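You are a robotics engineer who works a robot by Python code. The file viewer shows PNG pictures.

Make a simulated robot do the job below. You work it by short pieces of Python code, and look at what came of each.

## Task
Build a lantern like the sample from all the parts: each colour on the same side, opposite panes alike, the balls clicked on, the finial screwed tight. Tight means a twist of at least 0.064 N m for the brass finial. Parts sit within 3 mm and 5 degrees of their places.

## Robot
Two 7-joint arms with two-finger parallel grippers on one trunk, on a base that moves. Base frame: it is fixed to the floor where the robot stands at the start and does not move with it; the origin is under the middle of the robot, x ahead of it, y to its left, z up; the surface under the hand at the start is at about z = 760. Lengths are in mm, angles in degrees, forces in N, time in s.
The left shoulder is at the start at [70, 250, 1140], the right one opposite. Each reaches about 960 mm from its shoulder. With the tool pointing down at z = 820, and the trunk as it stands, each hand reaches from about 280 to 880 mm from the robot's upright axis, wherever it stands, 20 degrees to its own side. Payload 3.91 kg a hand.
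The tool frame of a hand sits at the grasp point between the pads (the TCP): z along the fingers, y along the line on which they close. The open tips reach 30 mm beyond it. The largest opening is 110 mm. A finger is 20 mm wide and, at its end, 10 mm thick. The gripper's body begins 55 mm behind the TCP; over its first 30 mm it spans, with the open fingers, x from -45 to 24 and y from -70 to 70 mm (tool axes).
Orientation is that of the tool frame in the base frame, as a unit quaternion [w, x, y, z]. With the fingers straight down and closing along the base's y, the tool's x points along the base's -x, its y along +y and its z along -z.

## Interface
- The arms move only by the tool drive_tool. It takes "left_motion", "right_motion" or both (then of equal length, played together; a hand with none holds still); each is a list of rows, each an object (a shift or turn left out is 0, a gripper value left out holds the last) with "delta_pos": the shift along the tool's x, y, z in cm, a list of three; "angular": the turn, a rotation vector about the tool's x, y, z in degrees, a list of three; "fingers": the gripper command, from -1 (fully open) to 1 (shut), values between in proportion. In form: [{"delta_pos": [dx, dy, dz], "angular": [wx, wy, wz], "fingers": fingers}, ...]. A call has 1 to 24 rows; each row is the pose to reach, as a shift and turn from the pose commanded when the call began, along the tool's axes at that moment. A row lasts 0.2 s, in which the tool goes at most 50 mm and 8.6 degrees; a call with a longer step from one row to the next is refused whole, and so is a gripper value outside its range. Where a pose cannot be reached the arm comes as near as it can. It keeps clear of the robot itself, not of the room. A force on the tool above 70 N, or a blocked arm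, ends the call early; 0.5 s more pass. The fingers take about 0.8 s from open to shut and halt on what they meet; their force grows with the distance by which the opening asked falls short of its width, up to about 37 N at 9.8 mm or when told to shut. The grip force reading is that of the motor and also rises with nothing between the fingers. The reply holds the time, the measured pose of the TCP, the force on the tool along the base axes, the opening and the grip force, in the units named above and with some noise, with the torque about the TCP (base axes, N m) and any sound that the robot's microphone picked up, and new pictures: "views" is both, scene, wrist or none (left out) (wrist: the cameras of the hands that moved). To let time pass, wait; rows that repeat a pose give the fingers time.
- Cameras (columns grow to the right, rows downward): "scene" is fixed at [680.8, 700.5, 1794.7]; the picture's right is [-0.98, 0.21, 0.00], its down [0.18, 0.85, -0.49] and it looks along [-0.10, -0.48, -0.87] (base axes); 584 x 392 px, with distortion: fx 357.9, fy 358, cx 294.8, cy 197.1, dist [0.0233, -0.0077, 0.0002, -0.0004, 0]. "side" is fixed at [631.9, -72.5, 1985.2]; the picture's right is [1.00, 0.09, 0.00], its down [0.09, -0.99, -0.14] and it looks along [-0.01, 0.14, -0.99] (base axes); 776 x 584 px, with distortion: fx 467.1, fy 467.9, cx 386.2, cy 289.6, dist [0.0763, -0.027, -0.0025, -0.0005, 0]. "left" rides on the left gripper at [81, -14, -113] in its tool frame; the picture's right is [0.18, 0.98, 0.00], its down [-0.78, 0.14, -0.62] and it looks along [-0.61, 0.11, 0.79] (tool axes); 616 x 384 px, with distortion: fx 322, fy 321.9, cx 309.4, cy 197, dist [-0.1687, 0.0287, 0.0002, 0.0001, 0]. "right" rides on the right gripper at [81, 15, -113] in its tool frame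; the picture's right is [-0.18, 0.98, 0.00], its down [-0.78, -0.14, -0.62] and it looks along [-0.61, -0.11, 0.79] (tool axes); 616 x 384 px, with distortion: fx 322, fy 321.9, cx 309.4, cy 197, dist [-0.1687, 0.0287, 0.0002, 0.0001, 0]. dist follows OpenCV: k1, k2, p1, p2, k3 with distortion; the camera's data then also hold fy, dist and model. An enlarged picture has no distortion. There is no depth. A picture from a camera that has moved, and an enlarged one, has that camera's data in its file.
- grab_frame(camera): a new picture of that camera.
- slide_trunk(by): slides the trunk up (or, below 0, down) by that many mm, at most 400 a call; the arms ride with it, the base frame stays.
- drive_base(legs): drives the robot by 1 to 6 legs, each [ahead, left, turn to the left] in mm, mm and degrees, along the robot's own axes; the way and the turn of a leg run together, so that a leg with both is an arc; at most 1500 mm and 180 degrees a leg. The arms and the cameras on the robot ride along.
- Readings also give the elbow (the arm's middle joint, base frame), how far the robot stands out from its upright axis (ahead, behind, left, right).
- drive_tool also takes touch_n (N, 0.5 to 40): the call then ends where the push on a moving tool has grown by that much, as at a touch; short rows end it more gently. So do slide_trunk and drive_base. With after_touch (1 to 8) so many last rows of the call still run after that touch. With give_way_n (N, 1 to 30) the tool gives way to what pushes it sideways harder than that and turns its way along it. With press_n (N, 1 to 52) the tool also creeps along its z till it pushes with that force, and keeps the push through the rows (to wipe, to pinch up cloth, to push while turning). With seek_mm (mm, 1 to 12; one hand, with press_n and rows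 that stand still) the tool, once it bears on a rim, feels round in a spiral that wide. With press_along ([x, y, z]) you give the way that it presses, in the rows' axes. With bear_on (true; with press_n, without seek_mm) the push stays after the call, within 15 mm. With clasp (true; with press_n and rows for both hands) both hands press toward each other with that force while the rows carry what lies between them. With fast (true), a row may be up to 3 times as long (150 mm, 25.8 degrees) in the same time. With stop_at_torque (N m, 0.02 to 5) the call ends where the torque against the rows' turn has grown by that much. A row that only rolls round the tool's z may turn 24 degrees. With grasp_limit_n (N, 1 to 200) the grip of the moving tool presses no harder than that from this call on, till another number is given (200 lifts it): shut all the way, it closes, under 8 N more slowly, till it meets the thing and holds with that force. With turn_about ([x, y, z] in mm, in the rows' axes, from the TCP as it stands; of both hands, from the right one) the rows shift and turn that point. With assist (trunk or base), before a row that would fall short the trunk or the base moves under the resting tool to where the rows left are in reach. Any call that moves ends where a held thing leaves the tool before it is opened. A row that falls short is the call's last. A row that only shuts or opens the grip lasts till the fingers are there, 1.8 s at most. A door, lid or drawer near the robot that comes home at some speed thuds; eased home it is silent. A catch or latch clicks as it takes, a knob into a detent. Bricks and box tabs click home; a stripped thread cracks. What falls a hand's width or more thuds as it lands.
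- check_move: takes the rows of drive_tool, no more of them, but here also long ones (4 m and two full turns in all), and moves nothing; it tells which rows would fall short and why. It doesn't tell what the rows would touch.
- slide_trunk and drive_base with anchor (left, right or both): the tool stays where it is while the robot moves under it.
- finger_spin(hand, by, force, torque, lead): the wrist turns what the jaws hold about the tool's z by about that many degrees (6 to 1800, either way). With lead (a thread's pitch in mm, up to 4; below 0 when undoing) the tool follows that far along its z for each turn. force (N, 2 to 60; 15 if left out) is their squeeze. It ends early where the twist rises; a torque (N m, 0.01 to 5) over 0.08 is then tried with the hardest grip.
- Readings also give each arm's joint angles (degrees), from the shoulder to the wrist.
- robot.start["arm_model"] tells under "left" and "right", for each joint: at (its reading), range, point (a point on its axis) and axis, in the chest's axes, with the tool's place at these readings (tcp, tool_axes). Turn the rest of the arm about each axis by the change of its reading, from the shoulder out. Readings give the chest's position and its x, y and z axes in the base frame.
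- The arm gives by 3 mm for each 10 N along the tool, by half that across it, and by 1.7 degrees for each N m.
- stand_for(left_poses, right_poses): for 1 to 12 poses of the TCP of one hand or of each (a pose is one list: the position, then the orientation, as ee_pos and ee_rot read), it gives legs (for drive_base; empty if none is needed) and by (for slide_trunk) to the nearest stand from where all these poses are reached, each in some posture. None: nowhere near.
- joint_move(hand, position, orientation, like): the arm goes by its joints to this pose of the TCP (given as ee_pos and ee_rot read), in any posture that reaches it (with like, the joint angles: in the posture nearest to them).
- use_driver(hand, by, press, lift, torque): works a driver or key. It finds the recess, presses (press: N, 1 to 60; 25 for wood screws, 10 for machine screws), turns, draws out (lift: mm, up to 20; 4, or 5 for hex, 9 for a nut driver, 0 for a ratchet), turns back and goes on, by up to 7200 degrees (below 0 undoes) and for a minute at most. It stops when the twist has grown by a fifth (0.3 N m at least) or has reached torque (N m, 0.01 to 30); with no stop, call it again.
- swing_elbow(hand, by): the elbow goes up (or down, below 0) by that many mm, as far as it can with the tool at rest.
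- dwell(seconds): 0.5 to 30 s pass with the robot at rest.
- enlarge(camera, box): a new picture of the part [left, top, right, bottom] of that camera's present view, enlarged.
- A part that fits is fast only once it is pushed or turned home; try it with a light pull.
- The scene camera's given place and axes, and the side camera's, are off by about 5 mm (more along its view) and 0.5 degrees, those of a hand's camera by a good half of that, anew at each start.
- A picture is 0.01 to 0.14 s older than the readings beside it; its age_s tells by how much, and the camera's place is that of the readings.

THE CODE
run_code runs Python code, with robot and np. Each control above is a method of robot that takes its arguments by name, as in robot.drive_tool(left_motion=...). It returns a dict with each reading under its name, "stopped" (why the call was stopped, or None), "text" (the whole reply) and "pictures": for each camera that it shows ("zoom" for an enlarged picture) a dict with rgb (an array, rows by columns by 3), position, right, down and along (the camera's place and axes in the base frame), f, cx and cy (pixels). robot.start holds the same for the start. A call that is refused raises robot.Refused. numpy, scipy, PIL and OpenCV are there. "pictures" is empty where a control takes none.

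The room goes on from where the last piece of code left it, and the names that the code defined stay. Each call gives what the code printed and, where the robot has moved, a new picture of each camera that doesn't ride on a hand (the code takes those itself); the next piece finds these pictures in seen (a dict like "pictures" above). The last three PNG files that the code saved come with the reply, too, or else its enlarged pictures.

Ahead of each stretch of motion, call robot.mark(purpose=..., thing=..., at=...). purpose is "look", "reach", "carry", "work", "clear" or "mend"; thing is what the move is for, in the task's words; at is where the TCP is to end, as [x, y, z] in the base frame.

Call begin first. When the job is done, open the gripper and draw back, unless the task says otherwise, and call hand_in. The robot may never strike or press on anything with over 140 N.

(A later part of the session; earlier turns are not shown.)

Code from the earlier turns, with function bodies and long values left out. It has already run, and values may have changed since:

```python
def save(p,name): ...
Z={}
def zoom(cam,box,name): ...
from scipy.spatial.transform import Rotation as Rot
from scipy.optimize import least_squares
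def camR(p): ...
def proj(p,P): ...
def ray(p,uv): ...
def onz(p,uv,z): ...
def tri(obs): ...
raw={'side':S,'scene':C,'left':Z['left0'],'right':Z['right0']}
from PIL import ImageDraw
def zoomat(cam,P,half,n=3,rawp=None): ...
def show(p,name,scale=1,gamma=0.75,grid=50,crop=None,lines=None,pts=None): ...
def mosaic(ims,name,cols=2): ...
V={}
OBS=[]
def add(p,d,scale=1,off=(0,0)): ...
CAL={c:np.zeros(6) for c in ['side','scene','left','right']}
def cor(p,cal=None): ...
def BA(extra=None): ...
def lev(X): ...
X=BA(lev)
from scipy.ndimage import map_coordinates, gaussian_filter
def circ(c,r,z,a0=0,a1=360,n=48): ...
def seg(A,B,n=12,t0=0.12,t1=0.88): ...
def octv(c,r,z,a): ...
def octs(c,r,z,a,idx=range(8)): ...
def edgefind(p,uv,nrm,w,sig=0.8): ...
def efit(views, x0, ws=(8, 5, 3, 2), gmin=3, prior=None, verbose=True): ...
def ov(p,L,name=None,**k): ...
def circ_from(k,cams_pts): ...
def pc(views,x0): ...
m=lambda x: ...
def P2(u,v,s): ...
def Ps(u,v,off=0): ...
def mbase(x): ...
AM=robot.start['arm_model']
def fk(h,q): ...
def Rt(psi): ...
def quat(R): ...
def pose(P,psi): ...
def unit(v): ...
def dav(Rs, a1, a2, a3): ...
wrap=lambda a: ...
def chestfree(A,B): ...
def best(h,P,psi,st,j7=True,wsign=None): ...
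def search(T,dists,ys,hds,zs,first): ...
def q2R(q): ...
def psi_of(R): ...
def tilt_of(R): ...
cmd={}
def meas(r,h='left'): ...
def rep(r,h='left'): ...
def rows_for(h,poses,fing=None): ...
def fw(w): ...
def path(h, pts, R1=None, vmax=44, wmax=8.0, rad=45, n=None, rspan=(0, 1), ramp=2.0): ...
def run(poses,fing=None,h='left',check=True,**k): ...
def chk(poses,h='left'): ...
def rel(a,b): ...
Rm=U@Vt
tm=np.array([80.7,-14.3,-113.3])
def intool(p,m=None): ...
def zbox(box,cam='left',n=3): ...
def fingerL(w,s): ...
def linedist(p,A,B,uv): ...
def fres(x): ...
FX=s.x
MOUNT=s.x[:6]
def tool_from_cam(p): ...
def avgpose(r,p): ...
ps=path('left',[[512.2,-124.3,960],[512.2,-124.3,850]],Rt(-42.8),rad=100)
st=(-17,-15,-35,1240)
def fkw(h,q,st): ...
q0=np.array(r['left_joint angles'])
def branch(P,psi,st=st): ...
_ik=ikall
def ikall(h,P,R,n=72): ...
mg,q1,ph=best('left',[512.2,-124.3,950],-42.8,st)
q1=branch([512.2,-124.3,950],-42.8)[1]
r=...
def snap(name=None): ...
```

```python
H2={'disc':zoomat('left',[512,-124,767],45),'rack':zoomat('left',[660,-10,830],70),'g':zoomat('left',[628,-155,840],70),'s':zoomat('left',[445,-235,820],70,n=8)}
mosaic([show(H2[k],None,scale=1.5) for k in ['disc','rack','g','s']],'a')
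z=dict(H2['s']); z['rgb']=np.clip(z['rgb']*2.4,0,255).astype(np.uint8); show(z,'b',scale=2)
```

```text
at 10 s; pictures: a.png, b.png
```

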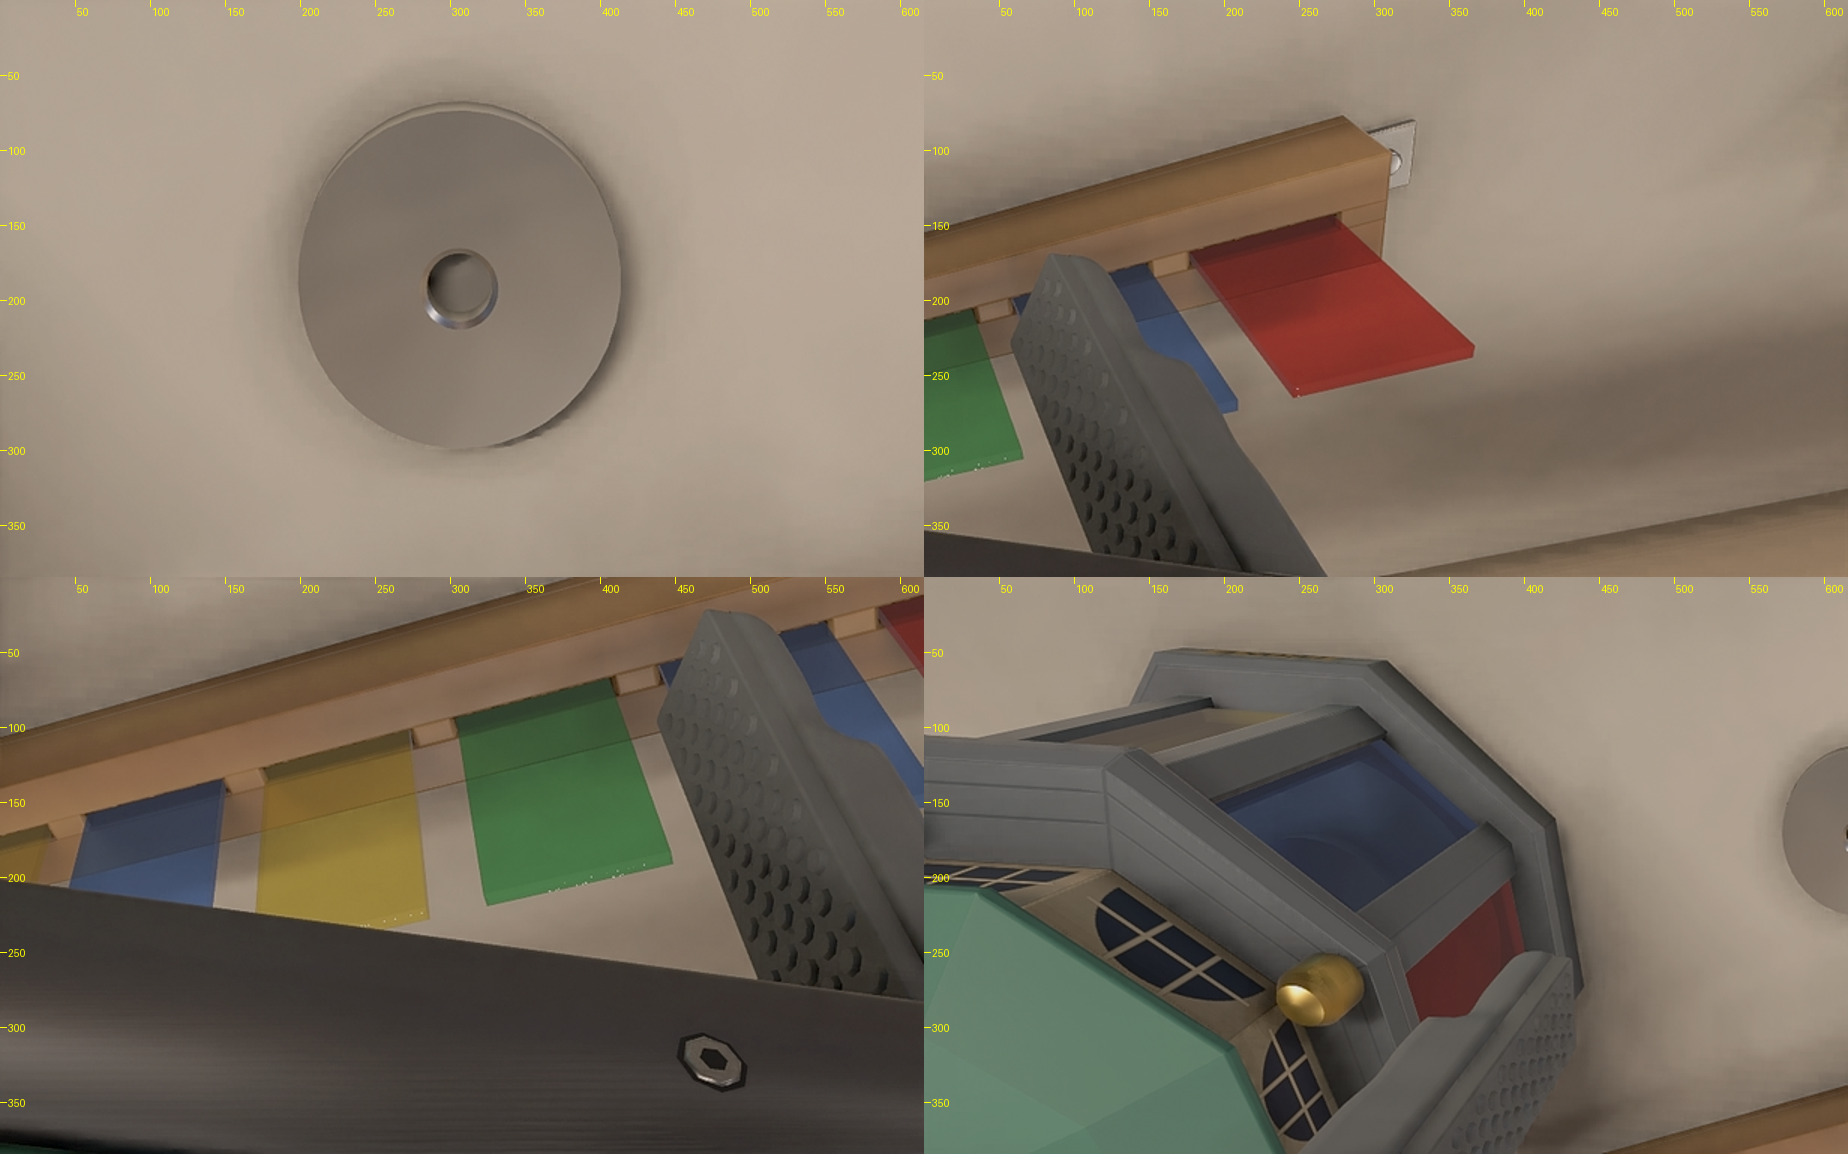

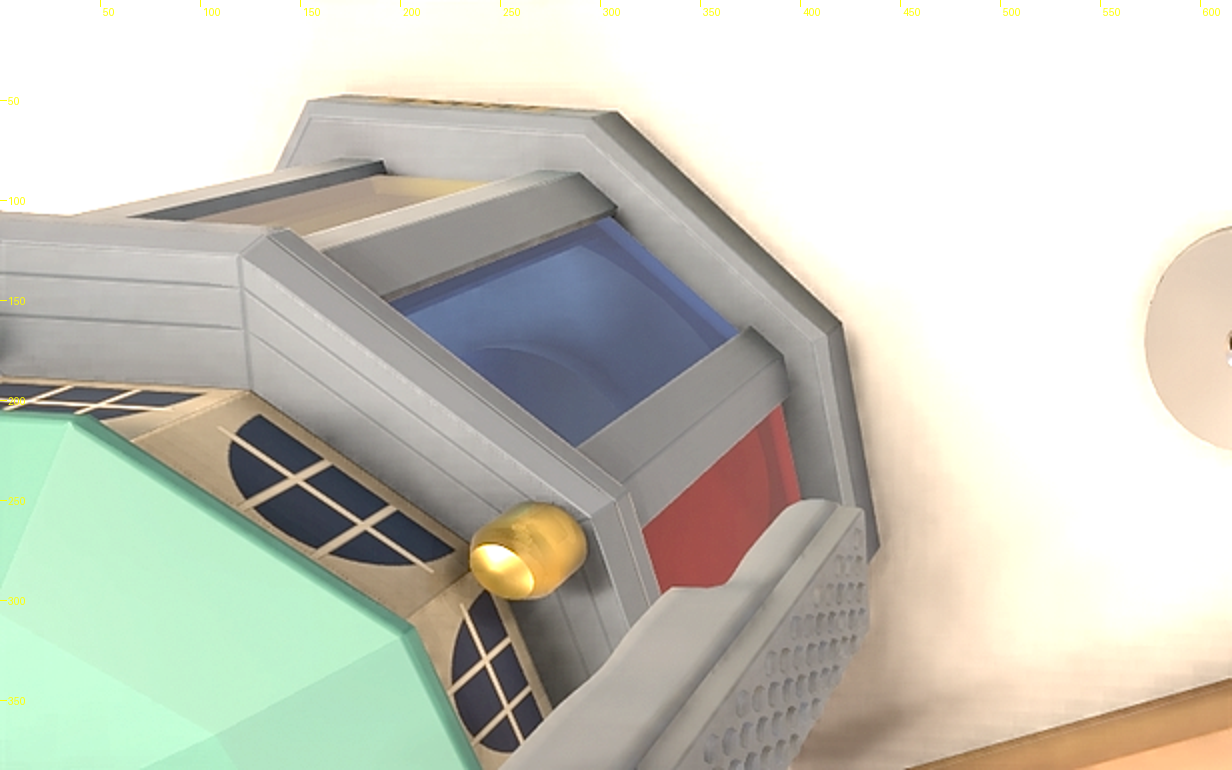

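```python
from scipy.sparse import lil_matrix
ST={}   # station -> measured tool pose
ST[0]=avgpose(robot.start,Z['left0']); ST[2]=avgpose(r,raw['left'])
for k,v in V.items():
    if k[1]=='left' and k[0]!='sample2': v['st']=0
for v in H2.values(): v['st']=2
add(H2['disc'],dict(disc=(460,289)),1.5)
add(H2['rack'],dict(R1a=(1473,357),R1b=(1294,398),B2a=(1238,410),rkT=(1391,153),rkB=(1343,116)),1.5,(924,0))
add(H2['g'],dict(G3a=(673,863),G3b=(487,906),Y4a=(430,919)),1.5,(0,577))
add(H2['s'],dict(sb75=(843,323),sb120=(616,112),sr120=(243,258)),2)
add(V['rack1','right'],dict(R1a=(829,444),R1b=(695,437),B2a=(651,433),G3a=(471,422),G3b=(333,415),Y4a=(287,411),rkT=(833,287),rkB=(812,249)),2)
add(V['rack1','left'],dict(R1a=(511,473),R1b=(357,421),B2a=(305,403),G3a=(87,330),rkT=(695,349),rkB=(743,322)),2)
add(V['rack1','side'],dict(rkT=(373,139),R1a=(452,213)),2,(-400,0))
add(V['sample','scene'],dict(sb75=(583,684),sb120=(746,635),sr120=(748,368)),2)
add(V['sample','right'],dict(sb75=(969,209),sr120=(711,21)),2)
add(V['sample','side'],dict(sb75=(662,207)),1.5)
DP={}
def dpose(T,d): return T[0]+d[:3],Rot.from_rotvec(np.radians(d[3:6])).as_matrix()@T[1]
def atpose(p,T,m=None):
    m=MOUNT if m is None else m
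    q=dict(p); q['position']=T[0]+T[1]@(tm+m[:3]); q['right'],q['down'],q['along']=(T[1]@Rot.from_rotvec(np.radians(m[3:])).as_matrix()@Rm).T; return q
def BA2():
    global MOUNT,FX,X
    names=sorted({o[0] for o in OBS}); cams=['side','scene','right']; sts=sorted({o[1]['st'] for o in OBS if 'st' in o[1]})
    def pic(p,cal,m,dp): return atpose(p,dpose(ST[p['st']],dp[p['st']]),m) if 'st' in p else cor(p,cal)
    for s_ in sts: DP.setdefault(s_,np.zeros(6))
    X0=np.array([tri([(pic(p,CAL,MOUNT,DP),uv) for n,p,uv in OBS if n==m])[0] for m in names])
    n0=18+15+6*len(sts)
    def res(x):
        cal={c:x[6*i:6*i+6] for i,c in enumerate(cams)}; fx=x[18:33]; dp={s_:x[33+6*i:39+6*i] for i,s_ in enumerate(sts)}; X=dict(zip(names,x[n0:].reshape(-1,3)))
        cache={}; r=[]
        for n,p,uv in OBS:
            if id(p) not in cache: cache[id(p)]=pic(p,cal,fx[:6],dp)
            r+=list((proj(cache[id(p)],X[n])[0]-uv)/0.8)
        for c in cams:
            s=(5,0.5) if c!='right' else (2.5,0.3)
            r+=list(cal[c][:3]/s[0])+list(cal[c][3:]/s[1])
        for s_ in sts: r+=list(dp[s_][:3]/0.85)+list(dp[s_][3:]/0.08)
        tz=np.array([X[n][2] for n in ['rkB','sb75','sb120','bS','bSW']])
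        return np.r_[r,fres(fx),lev(X),(tz-tz.mean())/0.5]
    s=least_squares(res,np.r_[np.concatenate([CAL[c] for c in cams]),FX,np.concatenate([DP[s_] for s_ in sts]),X0.ravel()],loss='soft_l1',f_scale=2.5,max_nfev=12)
    x=s.x
    for i,c in enumerate(cams): CAL[c]=x[6*i:6*i+6]
    FX=x[18:33]; MOUNT=FX[:6]
    for i,s_ in enumerate(sts): DP[s_]=x[33+6*i:39+6*i]
    X=dict(zip(names,x[n0:].reshape(-1,3)))
    rr=s.fun[:2*len(OBS)].reshape(-1,2)*0.8
    print('rms',np.sqrt((rr**2).mean()),[(OBS[i][0],OBS[i][1]['cam'],rr[i].round(1)) for i in range(len(OBS)) if np.abs(rr[i]).max()>2])
    print('FX',FX); print(CAL); print(DP)
BA2()
for n in ['disc','pin','pegN','pegS','pegE','pegW','wick','R1a','R1b','G3a','rkB','sb75','stud','hN','hS','ballD']: print(n,X[n])
print('tool',dpose(ST[2],DP[2])[0],tilt_of(dpose(ST[2],DP[2])[1]),psi_of(dpose(ST[2],DP[2])[1]))
```

```text
rms 0.443780958683578 [('dSW', 'right', array([-0.3, -3.4]))]
FX [ -1.31   2.48   0.62   0.46  -0.02   0.13   9.67  29.91   0.34  22.79 -54.72  22.2  -62.38  46.38  25.46]
{'side': array([ 1.03, -5.23,  2.65, -0.03, -0.01, -0.33]), 'scene': array([ 1.59,  2.64,  6.11,  0.26,  0.11, -0.  ]), 'left': array([ 0.67,  2.4 , -2.5 ,  0.05, -0.26,  0.04]), 'right': array([-1.89, -2.71,  4.31, -0.07,  0.16,  0.06])}
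{0: array([-0.44,  0.31,  0.53,  0.05,  0.03, -0.05]), 2: array([ 0.48, -0.24,  0.22, -0.03, -0.01, -0.  ])}
disc [ 511.92 -124.76  765.68]
pin [593.84 460.8  835.09]
pegN [591.33 527.79 887.41]
pegS [596.43 393.83 887.51]
pegE [661.   463.55 887.57]
pegW [526.73 458.47 887.71]
wick [809.57 349.56 772.77]
R1a [670.12   5.37 859.47]
R1b [659.28 -37.16 859.63]
G3a [ 641.25 -107.21  859.37]
rkB [652.81  25.14 757.73]
sb75 [ 448.97 -215.05  757.81]
stud [398.13 -33.52 816.7 ]
hN [466.87 197.81 768.34]
hS [485.78  65.69 768.47]
ballD [563.86 284.63 773.23]
tool [ 511.61 -124.37  948.96] [-0.35  0.05] -42.90395644697172
at 10 s; pictures: none, as the robot has not moved
```

```python
TZ=757.7
def bias_from(T): return T[0]-cmd['left'][0],Rot.from_matrix(T[1]@cmd['left'][1].T)
def want(P,psi,b): return np.asarray(P,float)-b[0], b[1].inv().as_matrix()@(Rt(psi) if np.isscalar(psi) else psi)
B={}
B['disc']=bias_from(dpose(ST[2],DP[2]))
Pg,Rg=want([511.9,-124.8,TZ+31.2],-42.8,B['disc'])
chk([(Pg,Rg),(Pg+[0,0,130],Rg),(np.array([560,180,945]),Rg),(np.array([593.8,460.8,945]),Rg),(np.array([593.8,460.8,805]),Rg)])
ps=path('left',[Pg],Rg,vmax=36,ramp=2.5)
r=run(ps,[fw(72)]*len(ps))
p=snap()
z=zbox([220,100,400,230]); z['st']=3; ST[3]=avgpose(r,p); H3=z
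ov(atpose(z,ST[3]),[circ([511.9,-124.8],28,765.6),circ([511.9,-124.8],6.8,765.6)],'a',scale=2)
```

```text
5 rows: every row is in reach
t 11.4 stop None P [ 511.5 -126.5  791.2] psi -42.82 tilt [ 0.11 -0.04] F [-1.1, 0.0, -0.1] T [-0.01, 0.0, 0.0] w 72.0 gf 0.0 q [82.2, 41.2, -120.7, 105.6, 72.0, -57.7, 63.5]
   meas-cmd [-0.99 -1.77  1.26] [ 0.01  0.25 -0.12]
    ["left joints allow a turn about the tool's z of: [240.0, -110.0]"]
cam-derived TCP [ 511.38 -126.03  790.19] d [-1.11 -1.3   0.24] [ 0.08  0.35 -0.31]
at 11 s; pictures: scene, side, a.png
```

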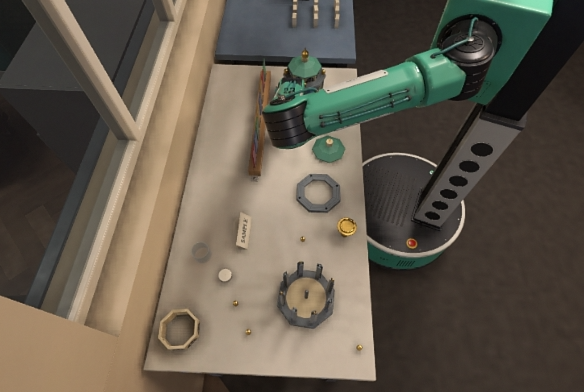

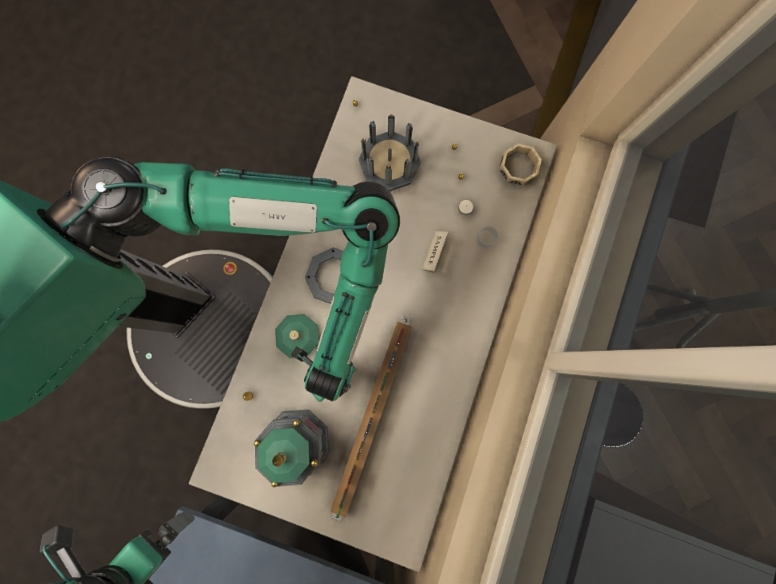

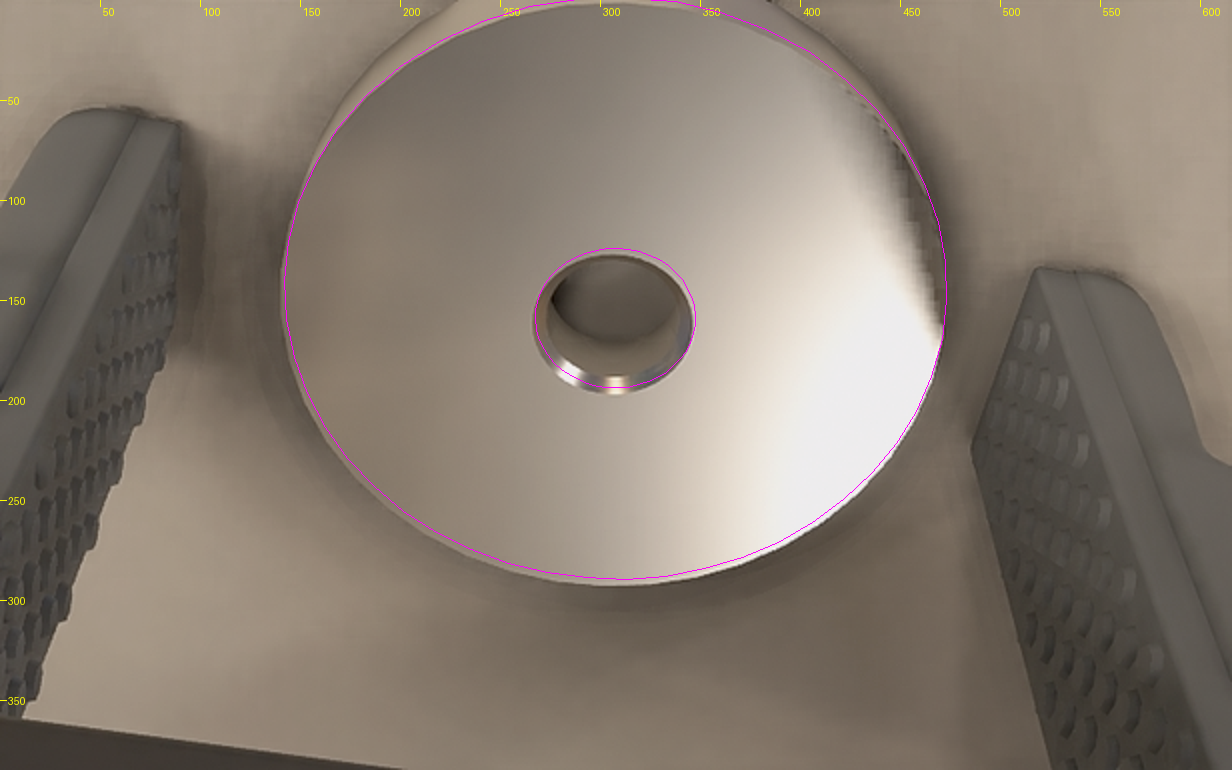

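```python
zt=intool(H3)
x=efit([(zt,lambda x:[circ(x,28,x[2],n=90),circ(x,6.8,x[2],110,250,n=15)])],[0,0,24.5],ws=(8,5,3,2))
print(proj(zt,[[9.67,-36.34,29.9],[-9.67,-36.34,29.9],[9.67,36.34,29.9],[-9.67,36.34,29.9]])*2+0.5)
print('tips above table',x[2]+7.9-30)
```

```text
fit [ 0.47  1.15 24.41] med|r| 0.15 n 100
[[ 182.81  123.52]
 [ 175.02  325.65]
 [1034.36  266.09]
 [ 968.6   449.69]]
tips above table 2.31150096454612
at 11 s; pictures: none, as the robot has not moved
```

```python
P,R=cmd['left']; Pn=P+R@np.array([0.4,1.0,1.0])
r=run([(Pn,R),(Pn,R)],[fw(62),1.0],grasp_limit_n=22)
assert 52<r['left_grip_width']<58
BC=np.array([593.85,460.85])
robot.mark(purpose='carry',thing='steel disc onto the pin',at=[593.8,460.8,805])
ps=path('left',[[Pn[0],Pn[1],900],[560,200,945],[BC[0],BC[1],955],[BC[0],BC[1],925]],Rt(-42.8),rad=[70,100,40])
t=chk(ps)
if 'every row' in t:
    r=run(ps); p=snap('a')
```

```text
t 12.5 stop None P [ 511.8 -124.7  790.2] psi -42.56 tilt [ 0.28 -0.23] F [0.5, 0.2, 4.1] T [-0.09, 0.1, -0.01] w 54.8 gf 20.6 q [82.1, 41.3, -120.7, 105.7, 71.7, -57.6, 63.9]
   meas-cmd [-1.08 -0.97  1.26] [-0.18  0.08  0.14]
    ["left joints allow a turn about the tool's z of: [240.0, -110.0]"]
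18 rows: every row is in reach
t 17.2 stop None P [594.1 459.7 925.9] psi -42.71 tilt [-0.11  0.04] F [0.7, 0.2, -1.2] T [0.01, -0.01, 0.0] w 54.8 gf 20.6 q [102.0, 120.0, -113.1, 99.5, 81.8, -78.6, -26.2]
   meas-cmd [ 0.25 -1.15  0.9 ] [0.04 0.11 0.09]
    ["left joints allow a turn about the tool's z of: [140.0, -200.0]"]
cam-derived TCP [593.63 460.08 922.57] d [-0.22 -0.77 -2.43] [0.12 0.28 0.07]
at 17 s; pictures: scene, side, a.png
```

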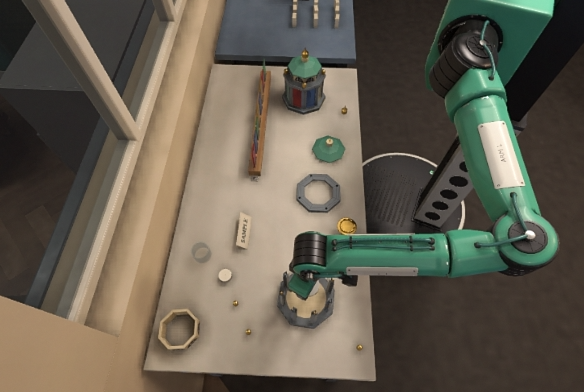

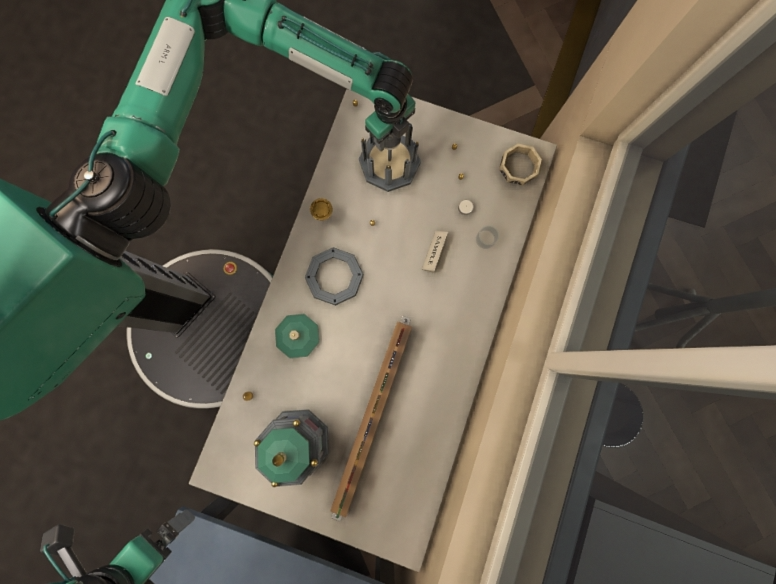

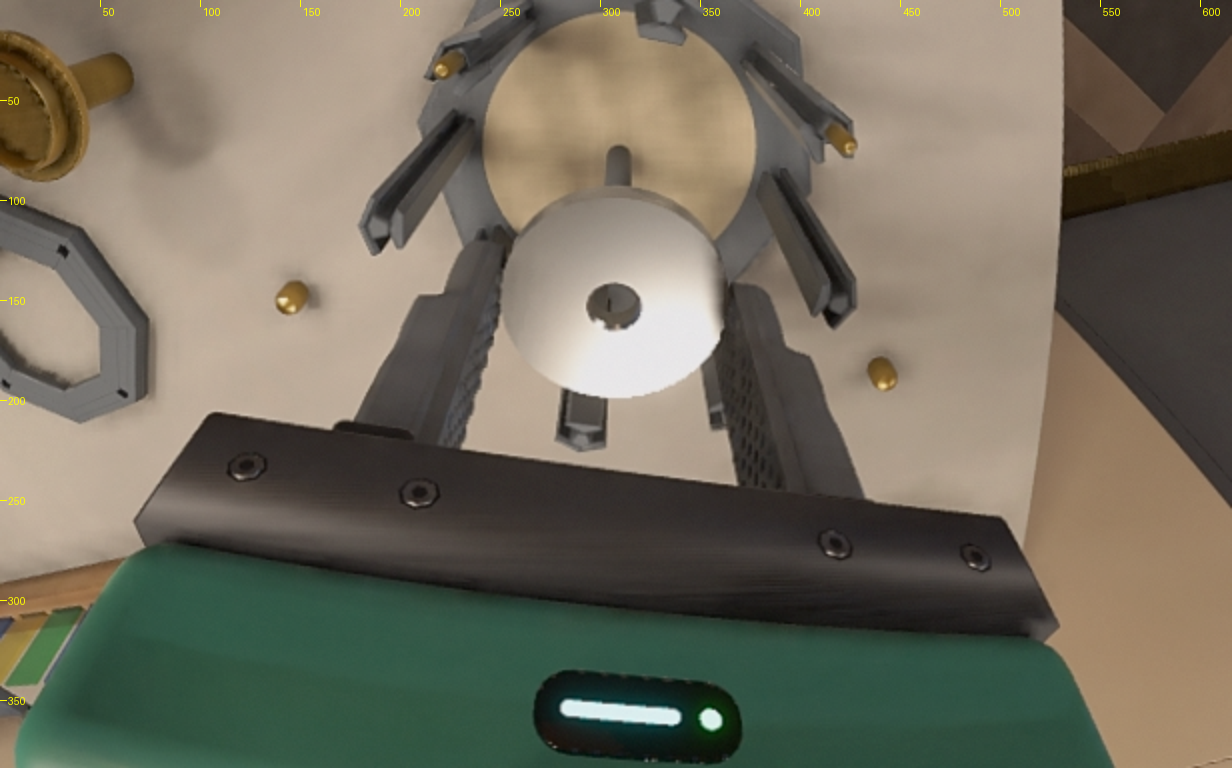

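```python
ST[4]=avgpose(r,raw['left'])
H4={k:zbox(b) for k,b in dict(W=[170,0,330,135],N=[330,10,450,175],d=[235,85,385,230],far=[265,180,325,235],near=[300,0,360,40],sw=[170,80,230,135],nw=[385,120,445,175],ring=[0,90,160,220],hold=[0,0,100,100]).items()}
for v in H4.values(): v['st']=4
mosaic([show(H4[k],None,scale=1.5) for k in ['W','N','far','near','sw','nw']],'a')
mosaic([show(H4[k],None,scale=1.5) for k in ['d','ring','hold']],'b')
```

```text
at 17 s; pictures: a.png, b.png
```

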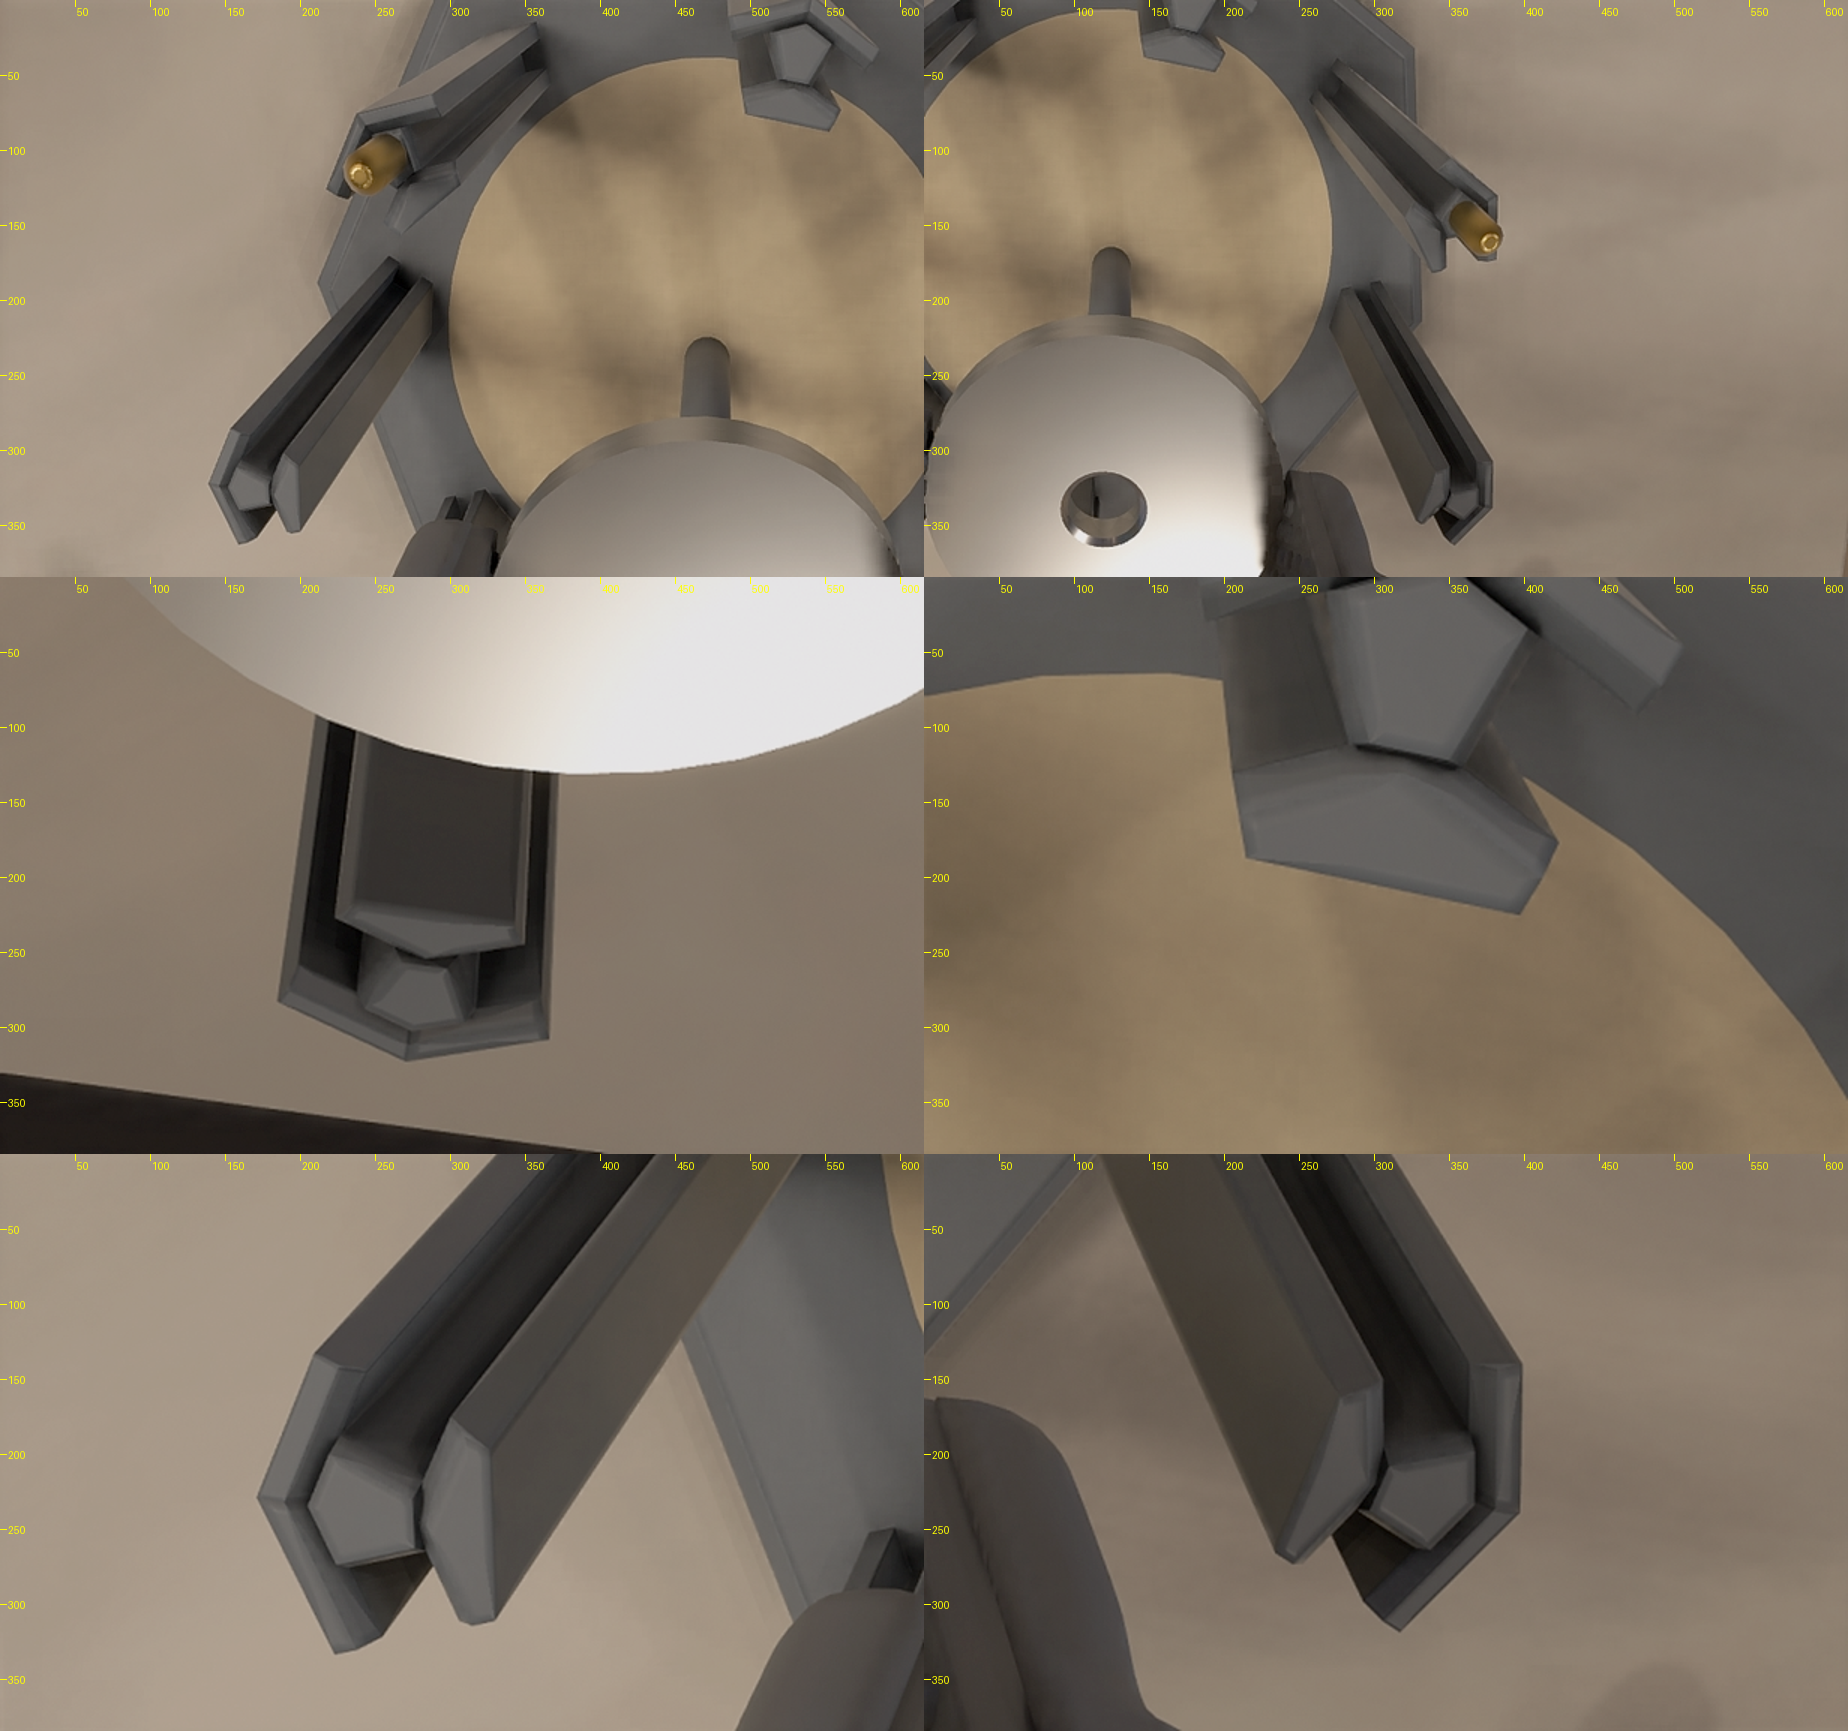

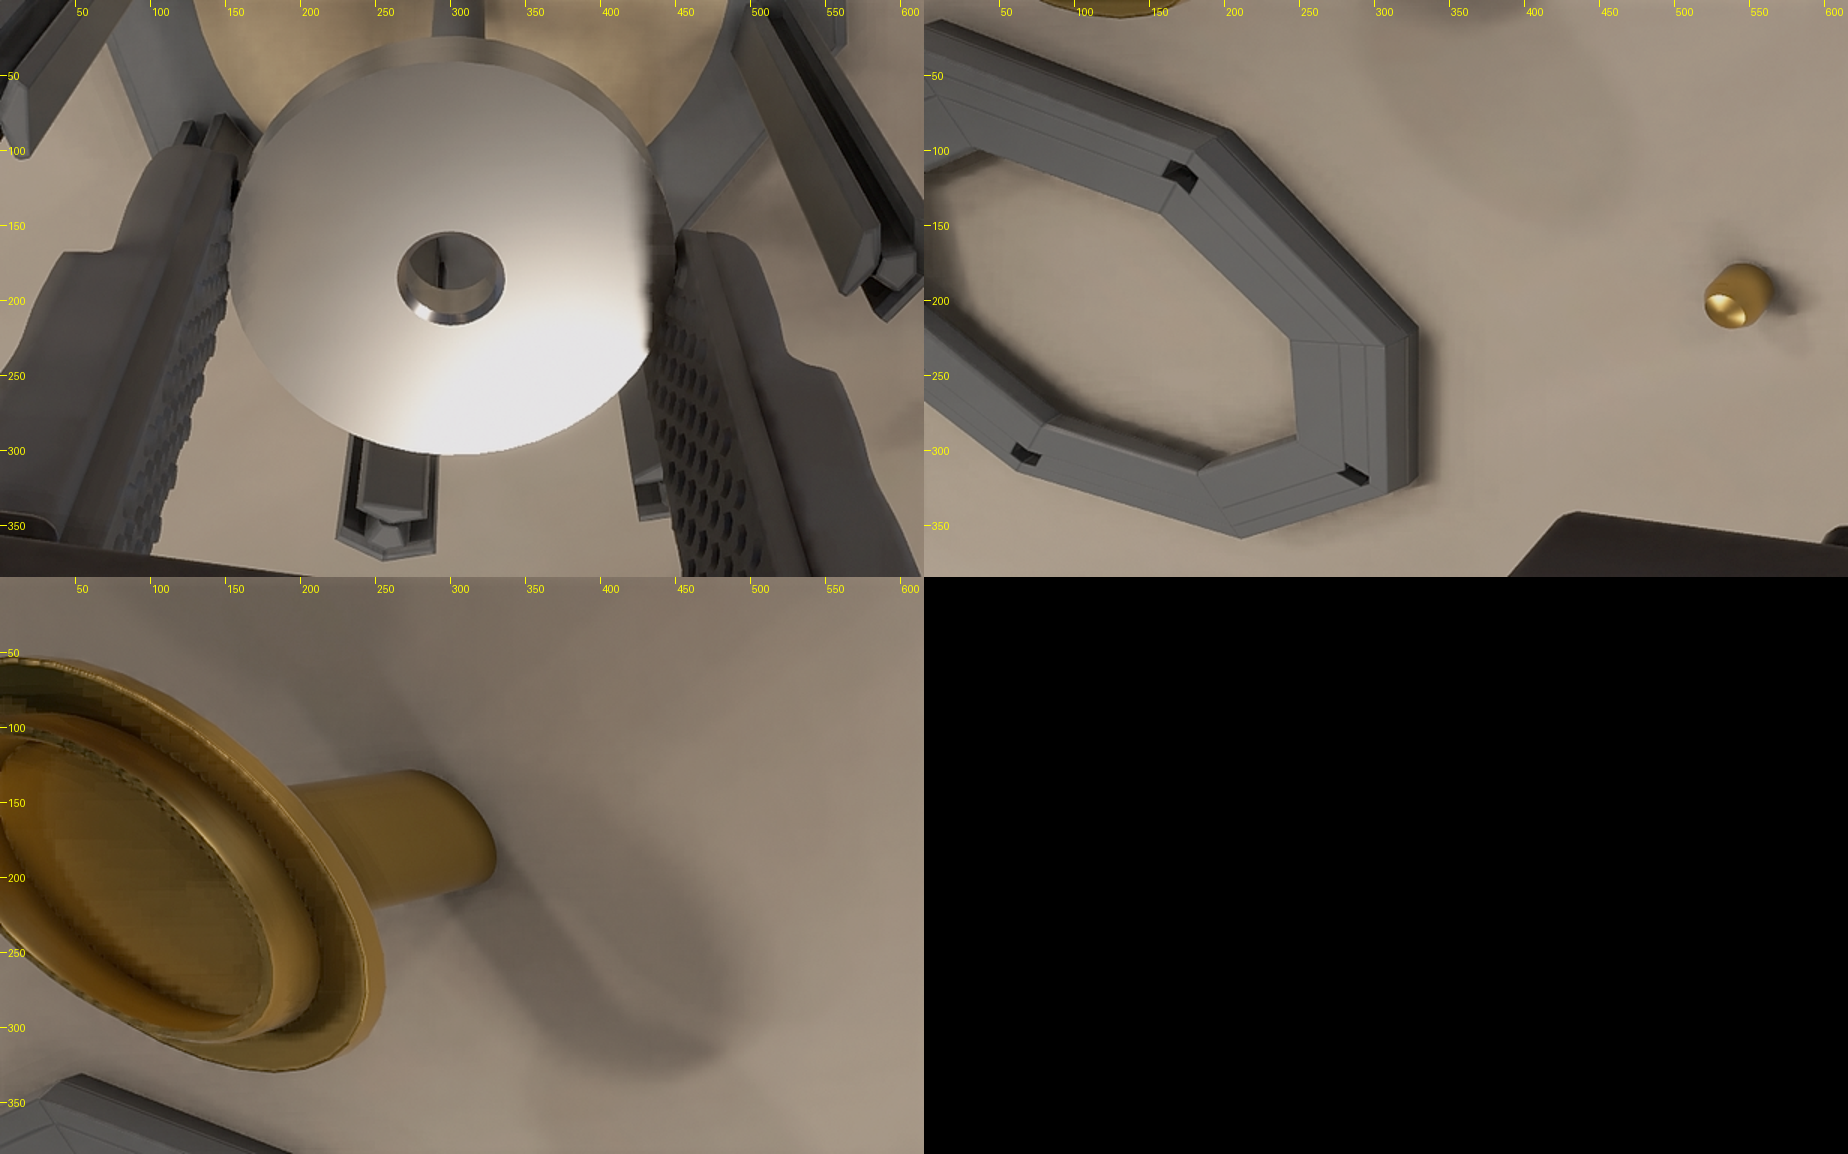

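```python
add(H4['W'],dict(pegW=(361,175),cNW=(801,53)),1.5)
add(H4['N'],dict(pegN=(1490,242)),1.5,(924,0))
add(H4['sw'],dict(cSW=(362,1505)),1.5,(0,1154)); add(H4['nw'],dict(cNE=(1430,1500)),1.5,(924,1154)); add(H4['far'],dict(cSE=(418,995)),1.5,(0,577))
add(H4['ring'],dict(hN=(1180,177),hE=(1354,475),hS=(1026,454),ballD=(1726,309)),1.5,(924,0))
BA2()
for n in ['disc','pin','pegN','pegS','pegE','pegW','cNE','cNW','cSE','cSW','wick','R1a','rkB','sb75','bS','stud','hN','hS','ballD']: print(n,X[n])
T4=dpose(ST[4],DP[4]); print('tool',T4[0],tilt_of(T4[1]),psi_of(T4[1]))
pg=np.array([X[n] for n in ['pegE','pegN','pegW','pegS']]); BC=pg[:,:2].mean(0); BA_=np.mean(wrap(np.degrees(np.arctan2(pg[:,1]-BC[1],pg[:,0]-BC[0]))-[0,90,180,270])); print(BC,BA_)
def face(P,n):
    d=np.atleast_2d(P)[:,:2]-BC; a=np.radians(n); return np.c_[d@[np.cos(a),np.sin(a)],d@[-np.sin(a),np.cos(a)]]
zz=np.mean([X[n][2] for n in ['cNE','cNW','cSE','cSW']]); print('top',zz)
p=atpose(H4['sw'],T4)
for z in (zz,zz-1.5,zz-3):
    print(z,face(onz(p,[P2(u,v-1154,1.5) for u,v in [(315,1353),(365,1370),(451,1416),(490,1449),(257,1498),(340,1437),(422,1482)]],z),BA_+202.5).round(1).tolist())
    print(z,face(onz(p,[P2(u,v-1154,1.5) for u,v in [(335,1653),(382,1637),(459,1620),(495,1619),(257,1498),(338,1565),(424,1552)]],z),BA_+247.5).round(1).tolist())
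p=atpose(H4['W'],T4)
print('feet',face(onz(p,[P2(u,v,1.5) for u,v in [(389,257),(399,265),(424,278),(432,285)]],773.6),BA_+202.5).round(1).tolist())
p=atpose(H4['near'],T4)
print('near',face(onz(p,[P2(u-924,v-577,1.5) for u,v in [(1246,858),(1232,773),(1348,744),(1207,621)]],zz-1),BA_+157.5).round(1).tolist())
print('near',face(onz(p,[P2(u-924,v-577,1.5) for u,v in [(1520,914),(1558,843),(1461,768),(1637,711),(1682,646),(1538,637)]],zz-1),BA_+112.5).round(1).tolist())
```

```text
rms 0.46096454253670055 [('dSW', 'right', array([-0.3, -3.3]))]
FX [ -1.09   2.57   0.62   0.48  -0.08   0.16   9.69  29.91   0.38  22.83 -54.68  22.49 -62.57  46.27  25.4 ]
{'side': array([ 0.35, -4.79,  3.03, -0.01,  0.03, -0.31]), 'scene': array([1.82, 1.97, 6.69, 0.26, 0.08, 0.03]), 'left': array([ 0.67,  2.4 , -2.5 ,  0.05, -0.26,  0.04]), 'right': array([-1.89, -2.75,  4.12, -0.12,  0.15,  0.08])}
{0: array([-0.24, -0.06,  0.54,  0.06,  0.04, -0.05]), 2: array([ 0.66, -0.23,  0.57, -0.01, -0.02, -0.01]), 4: array([-0.31,  0.39, -0.34, -0.03, -0.01, -0.02])}
disc [ 512.1  -124.78  766.49]
pin [594.09 460.18 835.82]
pegN [591.47 527.12 887.99]
pegS [596.62 393.28 888.14]
pegE [661.15 462.91 888.2 ]
pegW [527.05 457.84 888.36]
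cNE [639.68 509.05 874.43]
cNW [545.07 505.39 874.76]
cSE [643.05 414.69 874.02]
cSW [548.53 411.36 873.8 ]
wick [809.61 348.96 773.72]
R1a [670.1    5.15 860.19]
rkB [652.92  24.86 758.52]
sb75 [ 449.19 -214.95  758.61]
bS [597.58 375.74 758.77]
stud [398.42 -33.61 817.35]
hN [467.27 197.41 769.34]
hS [486.06  65.51 769.09]
ballD [564.11 284.26 773.76]
tool [593.55 460.28 923.9 ] [-0.19  0.04] -42.73630914178121
[594.07 460.29] 2.1841584763673154
top 874.2504764443988
874.2504764443988 [[66.9, 18.2], [64.3, 17.6], [59.4, 17.5], [56.9, 18.1], [66.9, 28.0], [64.1, 22.0], [59.4, 22.0]]
874.2504764443988 [[67.0, -17.9], [63.9, -18.2], [59.1, -18.3], [57.0, -17.9], [67.1, -27.5], [64.4, -22.9], [59.3, -22.6]]
872.7504764443988 [[67.1, 19.0], [64.5, 18.4], [59.5, 18.3], [57.0, 19.0], [67.1, 28.9], [64.3, 22.9], [59.6, 22.9]]
872.7504764443988 [[67.8, -17.3], [64.7, -17.7], [59.8, -17.7], [57.7, -17.4], [67.9, -27.0], [65.2, -22.3], [60.0, -22.0]]
871.2504764443988 [[67.3, 19.8], [64.7, 19.2], [59.7, 19.1], [57.2, 19.8], [67.3, 29.8], [64.5, 23.7], [59.7, 23.7]]
871.2504764443988 [[68.6, -16.8], [65.4, -17.1], [60.5, -17.2], [58.4, -16.8], [68.7, -26.6], [66.0, -21.8], [60.7, -21.5]]
feet [[66.8, 18.8], [64.4, 19.2], [59.0, 18.7], [57.0, 19.0]]
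near [[56.6, -17.8], [59.4, -17.8], [59.4, -22.1], [64.2, -17.9]]
near [[56.7, 17.9], [59.3, 18.0], [59.3, 22.4], [64.2, 18.1], [66.6, 18.0], [64.0, 22.5]]
at 17 s; pictures: none, as the robot has not moved
```

```python
def prism(poly,z0,z1):
    poly=np.asarray(poly,float)[:,:2]; c=poly.mean(0); N=[];D=[]
    for a,b in zip(poly,np.roll(poly,-1,0)):
        n=unit([b[1]-a[1],a[0]-b[0]]); n=n if n@(a-c)>0 else -n; N.append([n[0],n[1],0]); D.append(n@a)
    return np.array(N+[[0,0,1],[0,0,-1]],float),np.array(D+[z1,-z0],float)
def boxp(x0,x1,y0,y1,z0,z1): return prism([[x0,y0],[x1,y0],[x1,y1],[x0,y1]],z0,z1)
def cyl(c,r,z0,z1): return prism(circ(c,r,0,0,337.5,16),z0,z1)
def toworld(o,T): N=o[0]@T[1].T; return N,o[1]+N@T[0]
def visible(Cc,P,occ,eps=0.6):
    d=P-Cc; L=np.linalg.norm(d,axis=1); vis=np.ones(len(P),bool)
    for N,D in occ:
        den=d@N.T; num=D-N@Cc; t=num/np.where(np.abs(den)<1e-9,1e-9,den)
        t0=np.where(den<0,t,0).max(1); t1=np.minimum(np.where(den>=0,t,9).min(1),1)
        vis&=~((t1-t0)*L>eps)
    return vis
def hand_occ(w,T,extra=()):
    o=[boxp(-46,24.5,-58,58,-112,-53.5)]
    for s in (1,-1):
        y=sorted([s*(w/2-1),s*(w/2+11.5)]); o.append(boxp(-11.5,11.5,y[0],y[1],5,31.5))
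        y=sorted([s*(w/2-1),s*(w/2+17.5)]); o.append(boxp(-13.5,13.5,y[0],y[1],-55,8))
    return [toworld(k,T) for k in list(o)+list(extra)]
def fp(n,a,t,z,c=None):
    c=BC if c is None else c; r=np.radians(n); return np.array([c[0]+a*np.cos(r)-t*np.sin(r),c[1]+a*np.sin(r)+t*np.cos(r),z])
T225=np.tan(np.radians(22.5))
G=np.array([66.9,56.9,18.0,874.2,774.3,54.5])   # outer, inner apothem, half gap, top, floor, floor disc radius
def base_occ():
    ao,ai,t,zt,zf,rf=G; o=[]
    for k in range(8):
        n1=BA_+45*k-22.5; n2=n1+45
        o.append(prism([fp(n1,ao,t,0),fp(n1,ao,ao*T225,0),fp(n1,64.3,64.3*T225,0),fp(n1,64.3,t,0)],zf,zt))
        o.append(prism([fp(n2,ao,-t,0),fp(n2,ao,-ao*T225,0),fp(n2,64.3,-64.3*T225,0),fp(n2,64.3,-t,0)],zf,zt))
        o.append(prism([fp(n1,ai,t,0),fp(n1,59.4,t,0),fp(n1,59.4,59.4*T225,0),fp(n2,59.4,-t,0),fp(n2,ai,-t,0)],zf,zt))
        o.append(prism([fp(n1,59.4,22.6,0),fp(n1,64.3,22.6,0),fp(n1,64.3,64.3*T225,0),fp(n2,64.3,-22.6,0),fp(n2,59.4,-22.6,0)],zf,zt))
        if k%2==0: o.append(cyl(fp(BA_+45*k,67,0,0),3.2,zt,889))
    return o+[cyl(BC,6,zf,837)]
def base_edges(g=None,c=None,a0=None,floor=True):
    ao,ai,t,zt,zf,rf=G if g is None else g; a0=BA_ if a0 is None else a0; c=BC if c is None else c; L=[]
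    for k in range(8):
        n1=a0+45*k-22.5; n2=n1+45
        A,Bp,Cp=fp(n1,ao,t,zt,c),fp(n1,ao,ao*T225,zt,c),fp(n2,ao,-t,zt,c); I1,I2=fp(n1,ai,t,zt,c),fp(n2,ai,-t,zt,c)
        L+=[seg(A,Bp,6,.2,.8),seg(Bp,Cp,6,.2,.8),seg(I1,I2,7,.2,.8)]
        for q in (A,Cp,I1,I2): L.append(seg(q,[q[0],q[1],zf],14,0.04,0.96))
    if floor: L.append(circ(c,rf,zf,n=120))
    return L
def efit2(pics,model,x0,occ,ws=(6,3,2),gmin=4,prior=None,sig=0.7,pic=None,ret=False,sil=None):
    # pics: list of pictures; pic(p,x)->posed picture; model(x)->polylines; occ: occluders (or fn of picture)
    x=np.array(x0,float); pic=pic or (lambda p,x:p)
    for p in pics:
        if p.get('_s') is None: p['_s']=gaussian_filter(p['rgb'].astype(float),(0.8,0.8,0)); p['_sig']=0.8
    for w in ws:
        T=[]; M=model(x); A=np.vstack(M); TG=np.vstack([unit(np.gradient(l,axis=0)) for l in M]); vc={}
        for p in pics:
            pp=pic(p,x); key=tuple(pp['position'].round(2))
            if key not in vc:
                vc[key]=visible(pp['position'],A,occ(p) if callable(occ) else occ)&((A-pp['position'])@pp['along']>20)
                if sil is not None: vc[key]&=sil(pp['position'],A,TG,occ(p) if callable(occ) else occ)
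            uv=proj(pp,A); tg=unit(proj(pp,A+0.05*TG)-uv); n=np.c_[-tg[:,1],tg[:,0]]
            H,Wd=p['rgb'].shape[:2]; idx=np.where(vc[key]&(uv[:,0]>4)&(uv[:,0]<Wd-5)&(uv[:,1]>4)&(uv[:,1]<H-5))[0]
            if len(idx)==0: T.append((idx,np.zeros((0,2)),np.zeros((0,2)))); continue
            d,g=edgefind(pp,uv[idx],n[idx],w); ok=(g>gmin)&(np.abs(d)<w)
            T.append((idx[ok],(uv[idx]+d[:,None]*n[idx])[ok],n[idx][ok]))
        def res(x):
            A=np.vstack(model(x)); r=[((proj(pic(p,x),A[i])-q)*n).sum(1)/sig for p,(i,q,n) in zip(pics,T) if len(i)]
            r=np.concatenate(r); c=max(1.0,w/3); r=np.sign(r)*c*np.sqrt(np.log1p((r/c)**2))
            return np.r_[r,prior(x)] if prior else r
        s=least_squares(lambda d:res(x+d),np.zeros(len(x)),x_scale=1.0,max_nfev=15,jac='3-point'); x=x+s.x
    n=sum(len(t[0]) for t in T)
    sd=np.sqrt(np.diag(np.linalg.pinv(s.jac.T@s.jac)))
    print('fit',x,'sd',sd,'med px',(np.median(np.abs(s.fun[:n]))*sig).round(2),'n',n)
    efit2.T=T
    return x
def silh(Cc,A,TG,occ):
    # keep only true outlines: free sight just past one side of the edge
    v=unit(A-Cc); s=unit(np.cross(v,TG)+1e-9)
    return visible(Cc,A+0.7*s+3*v,occ,0.05)|visible(Cc,A-0.7*s+3*v,occ,0.05)|(A[:,2]<780)
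def dbg(pics,pic,x,model,name,cols=2,scale=1.5):
    ims=[]
    for p,(i,q,n) in zip(pics,efit2.T):
        I=show(p,None,scale=scale); d=ImageDraw.Draw(I); uv=proj(pic(p,x),np.vstack(model(x))[i]) if len(i) else []
        for a,b in zip(uv,q):
            u,v=(a+0.5)*scale-0.5; d.ellipse([u-1,v-1,u+1,v+1],fill=(0,255,0) if np.linalg.norm(a-b)<1.2 else (255,0,0))
        ims.append(I)
    mosaic(ims,name,cols)
def posed(p): return atpose(p,dpose(ST[p['st']],DP[p['st']])) if 'st' in p else cor(p)
pics=[posed(p) for p in [V['base','side'],V['base','scene'],V['base','left'],H4['W'],H4['N'],H4['d']]]
BO=base_occ(); HO=hand_occ(55,T4,[cyl([0,0],29.5,22,34)])
mdl=lambda x:base_edges(x[3:],x[:2],x[2])
x=efit2(pics,mdl,np.r_[BC,BA_,G],lambda p:BO+(HO if p.get('st')==4 else []),ws=(3,2,2),sil=silh)
dbg(pics[2:],lambda p,x:p,x,mdl,'a') if False else dbg(pics,lambda p,x:p,x,mdl,'a',scale=1.2)
```

```text
fit [594.12 460.02   2.16  67.    56.95  18.04 874.2  774.43  55.88] sd [0.01 0.01 0.02 0.02 0.02 0.02 0.07 0.07 0.02] med px 0.28 n 1515
at 17 s; pictures: none, as the robot has not moved
```

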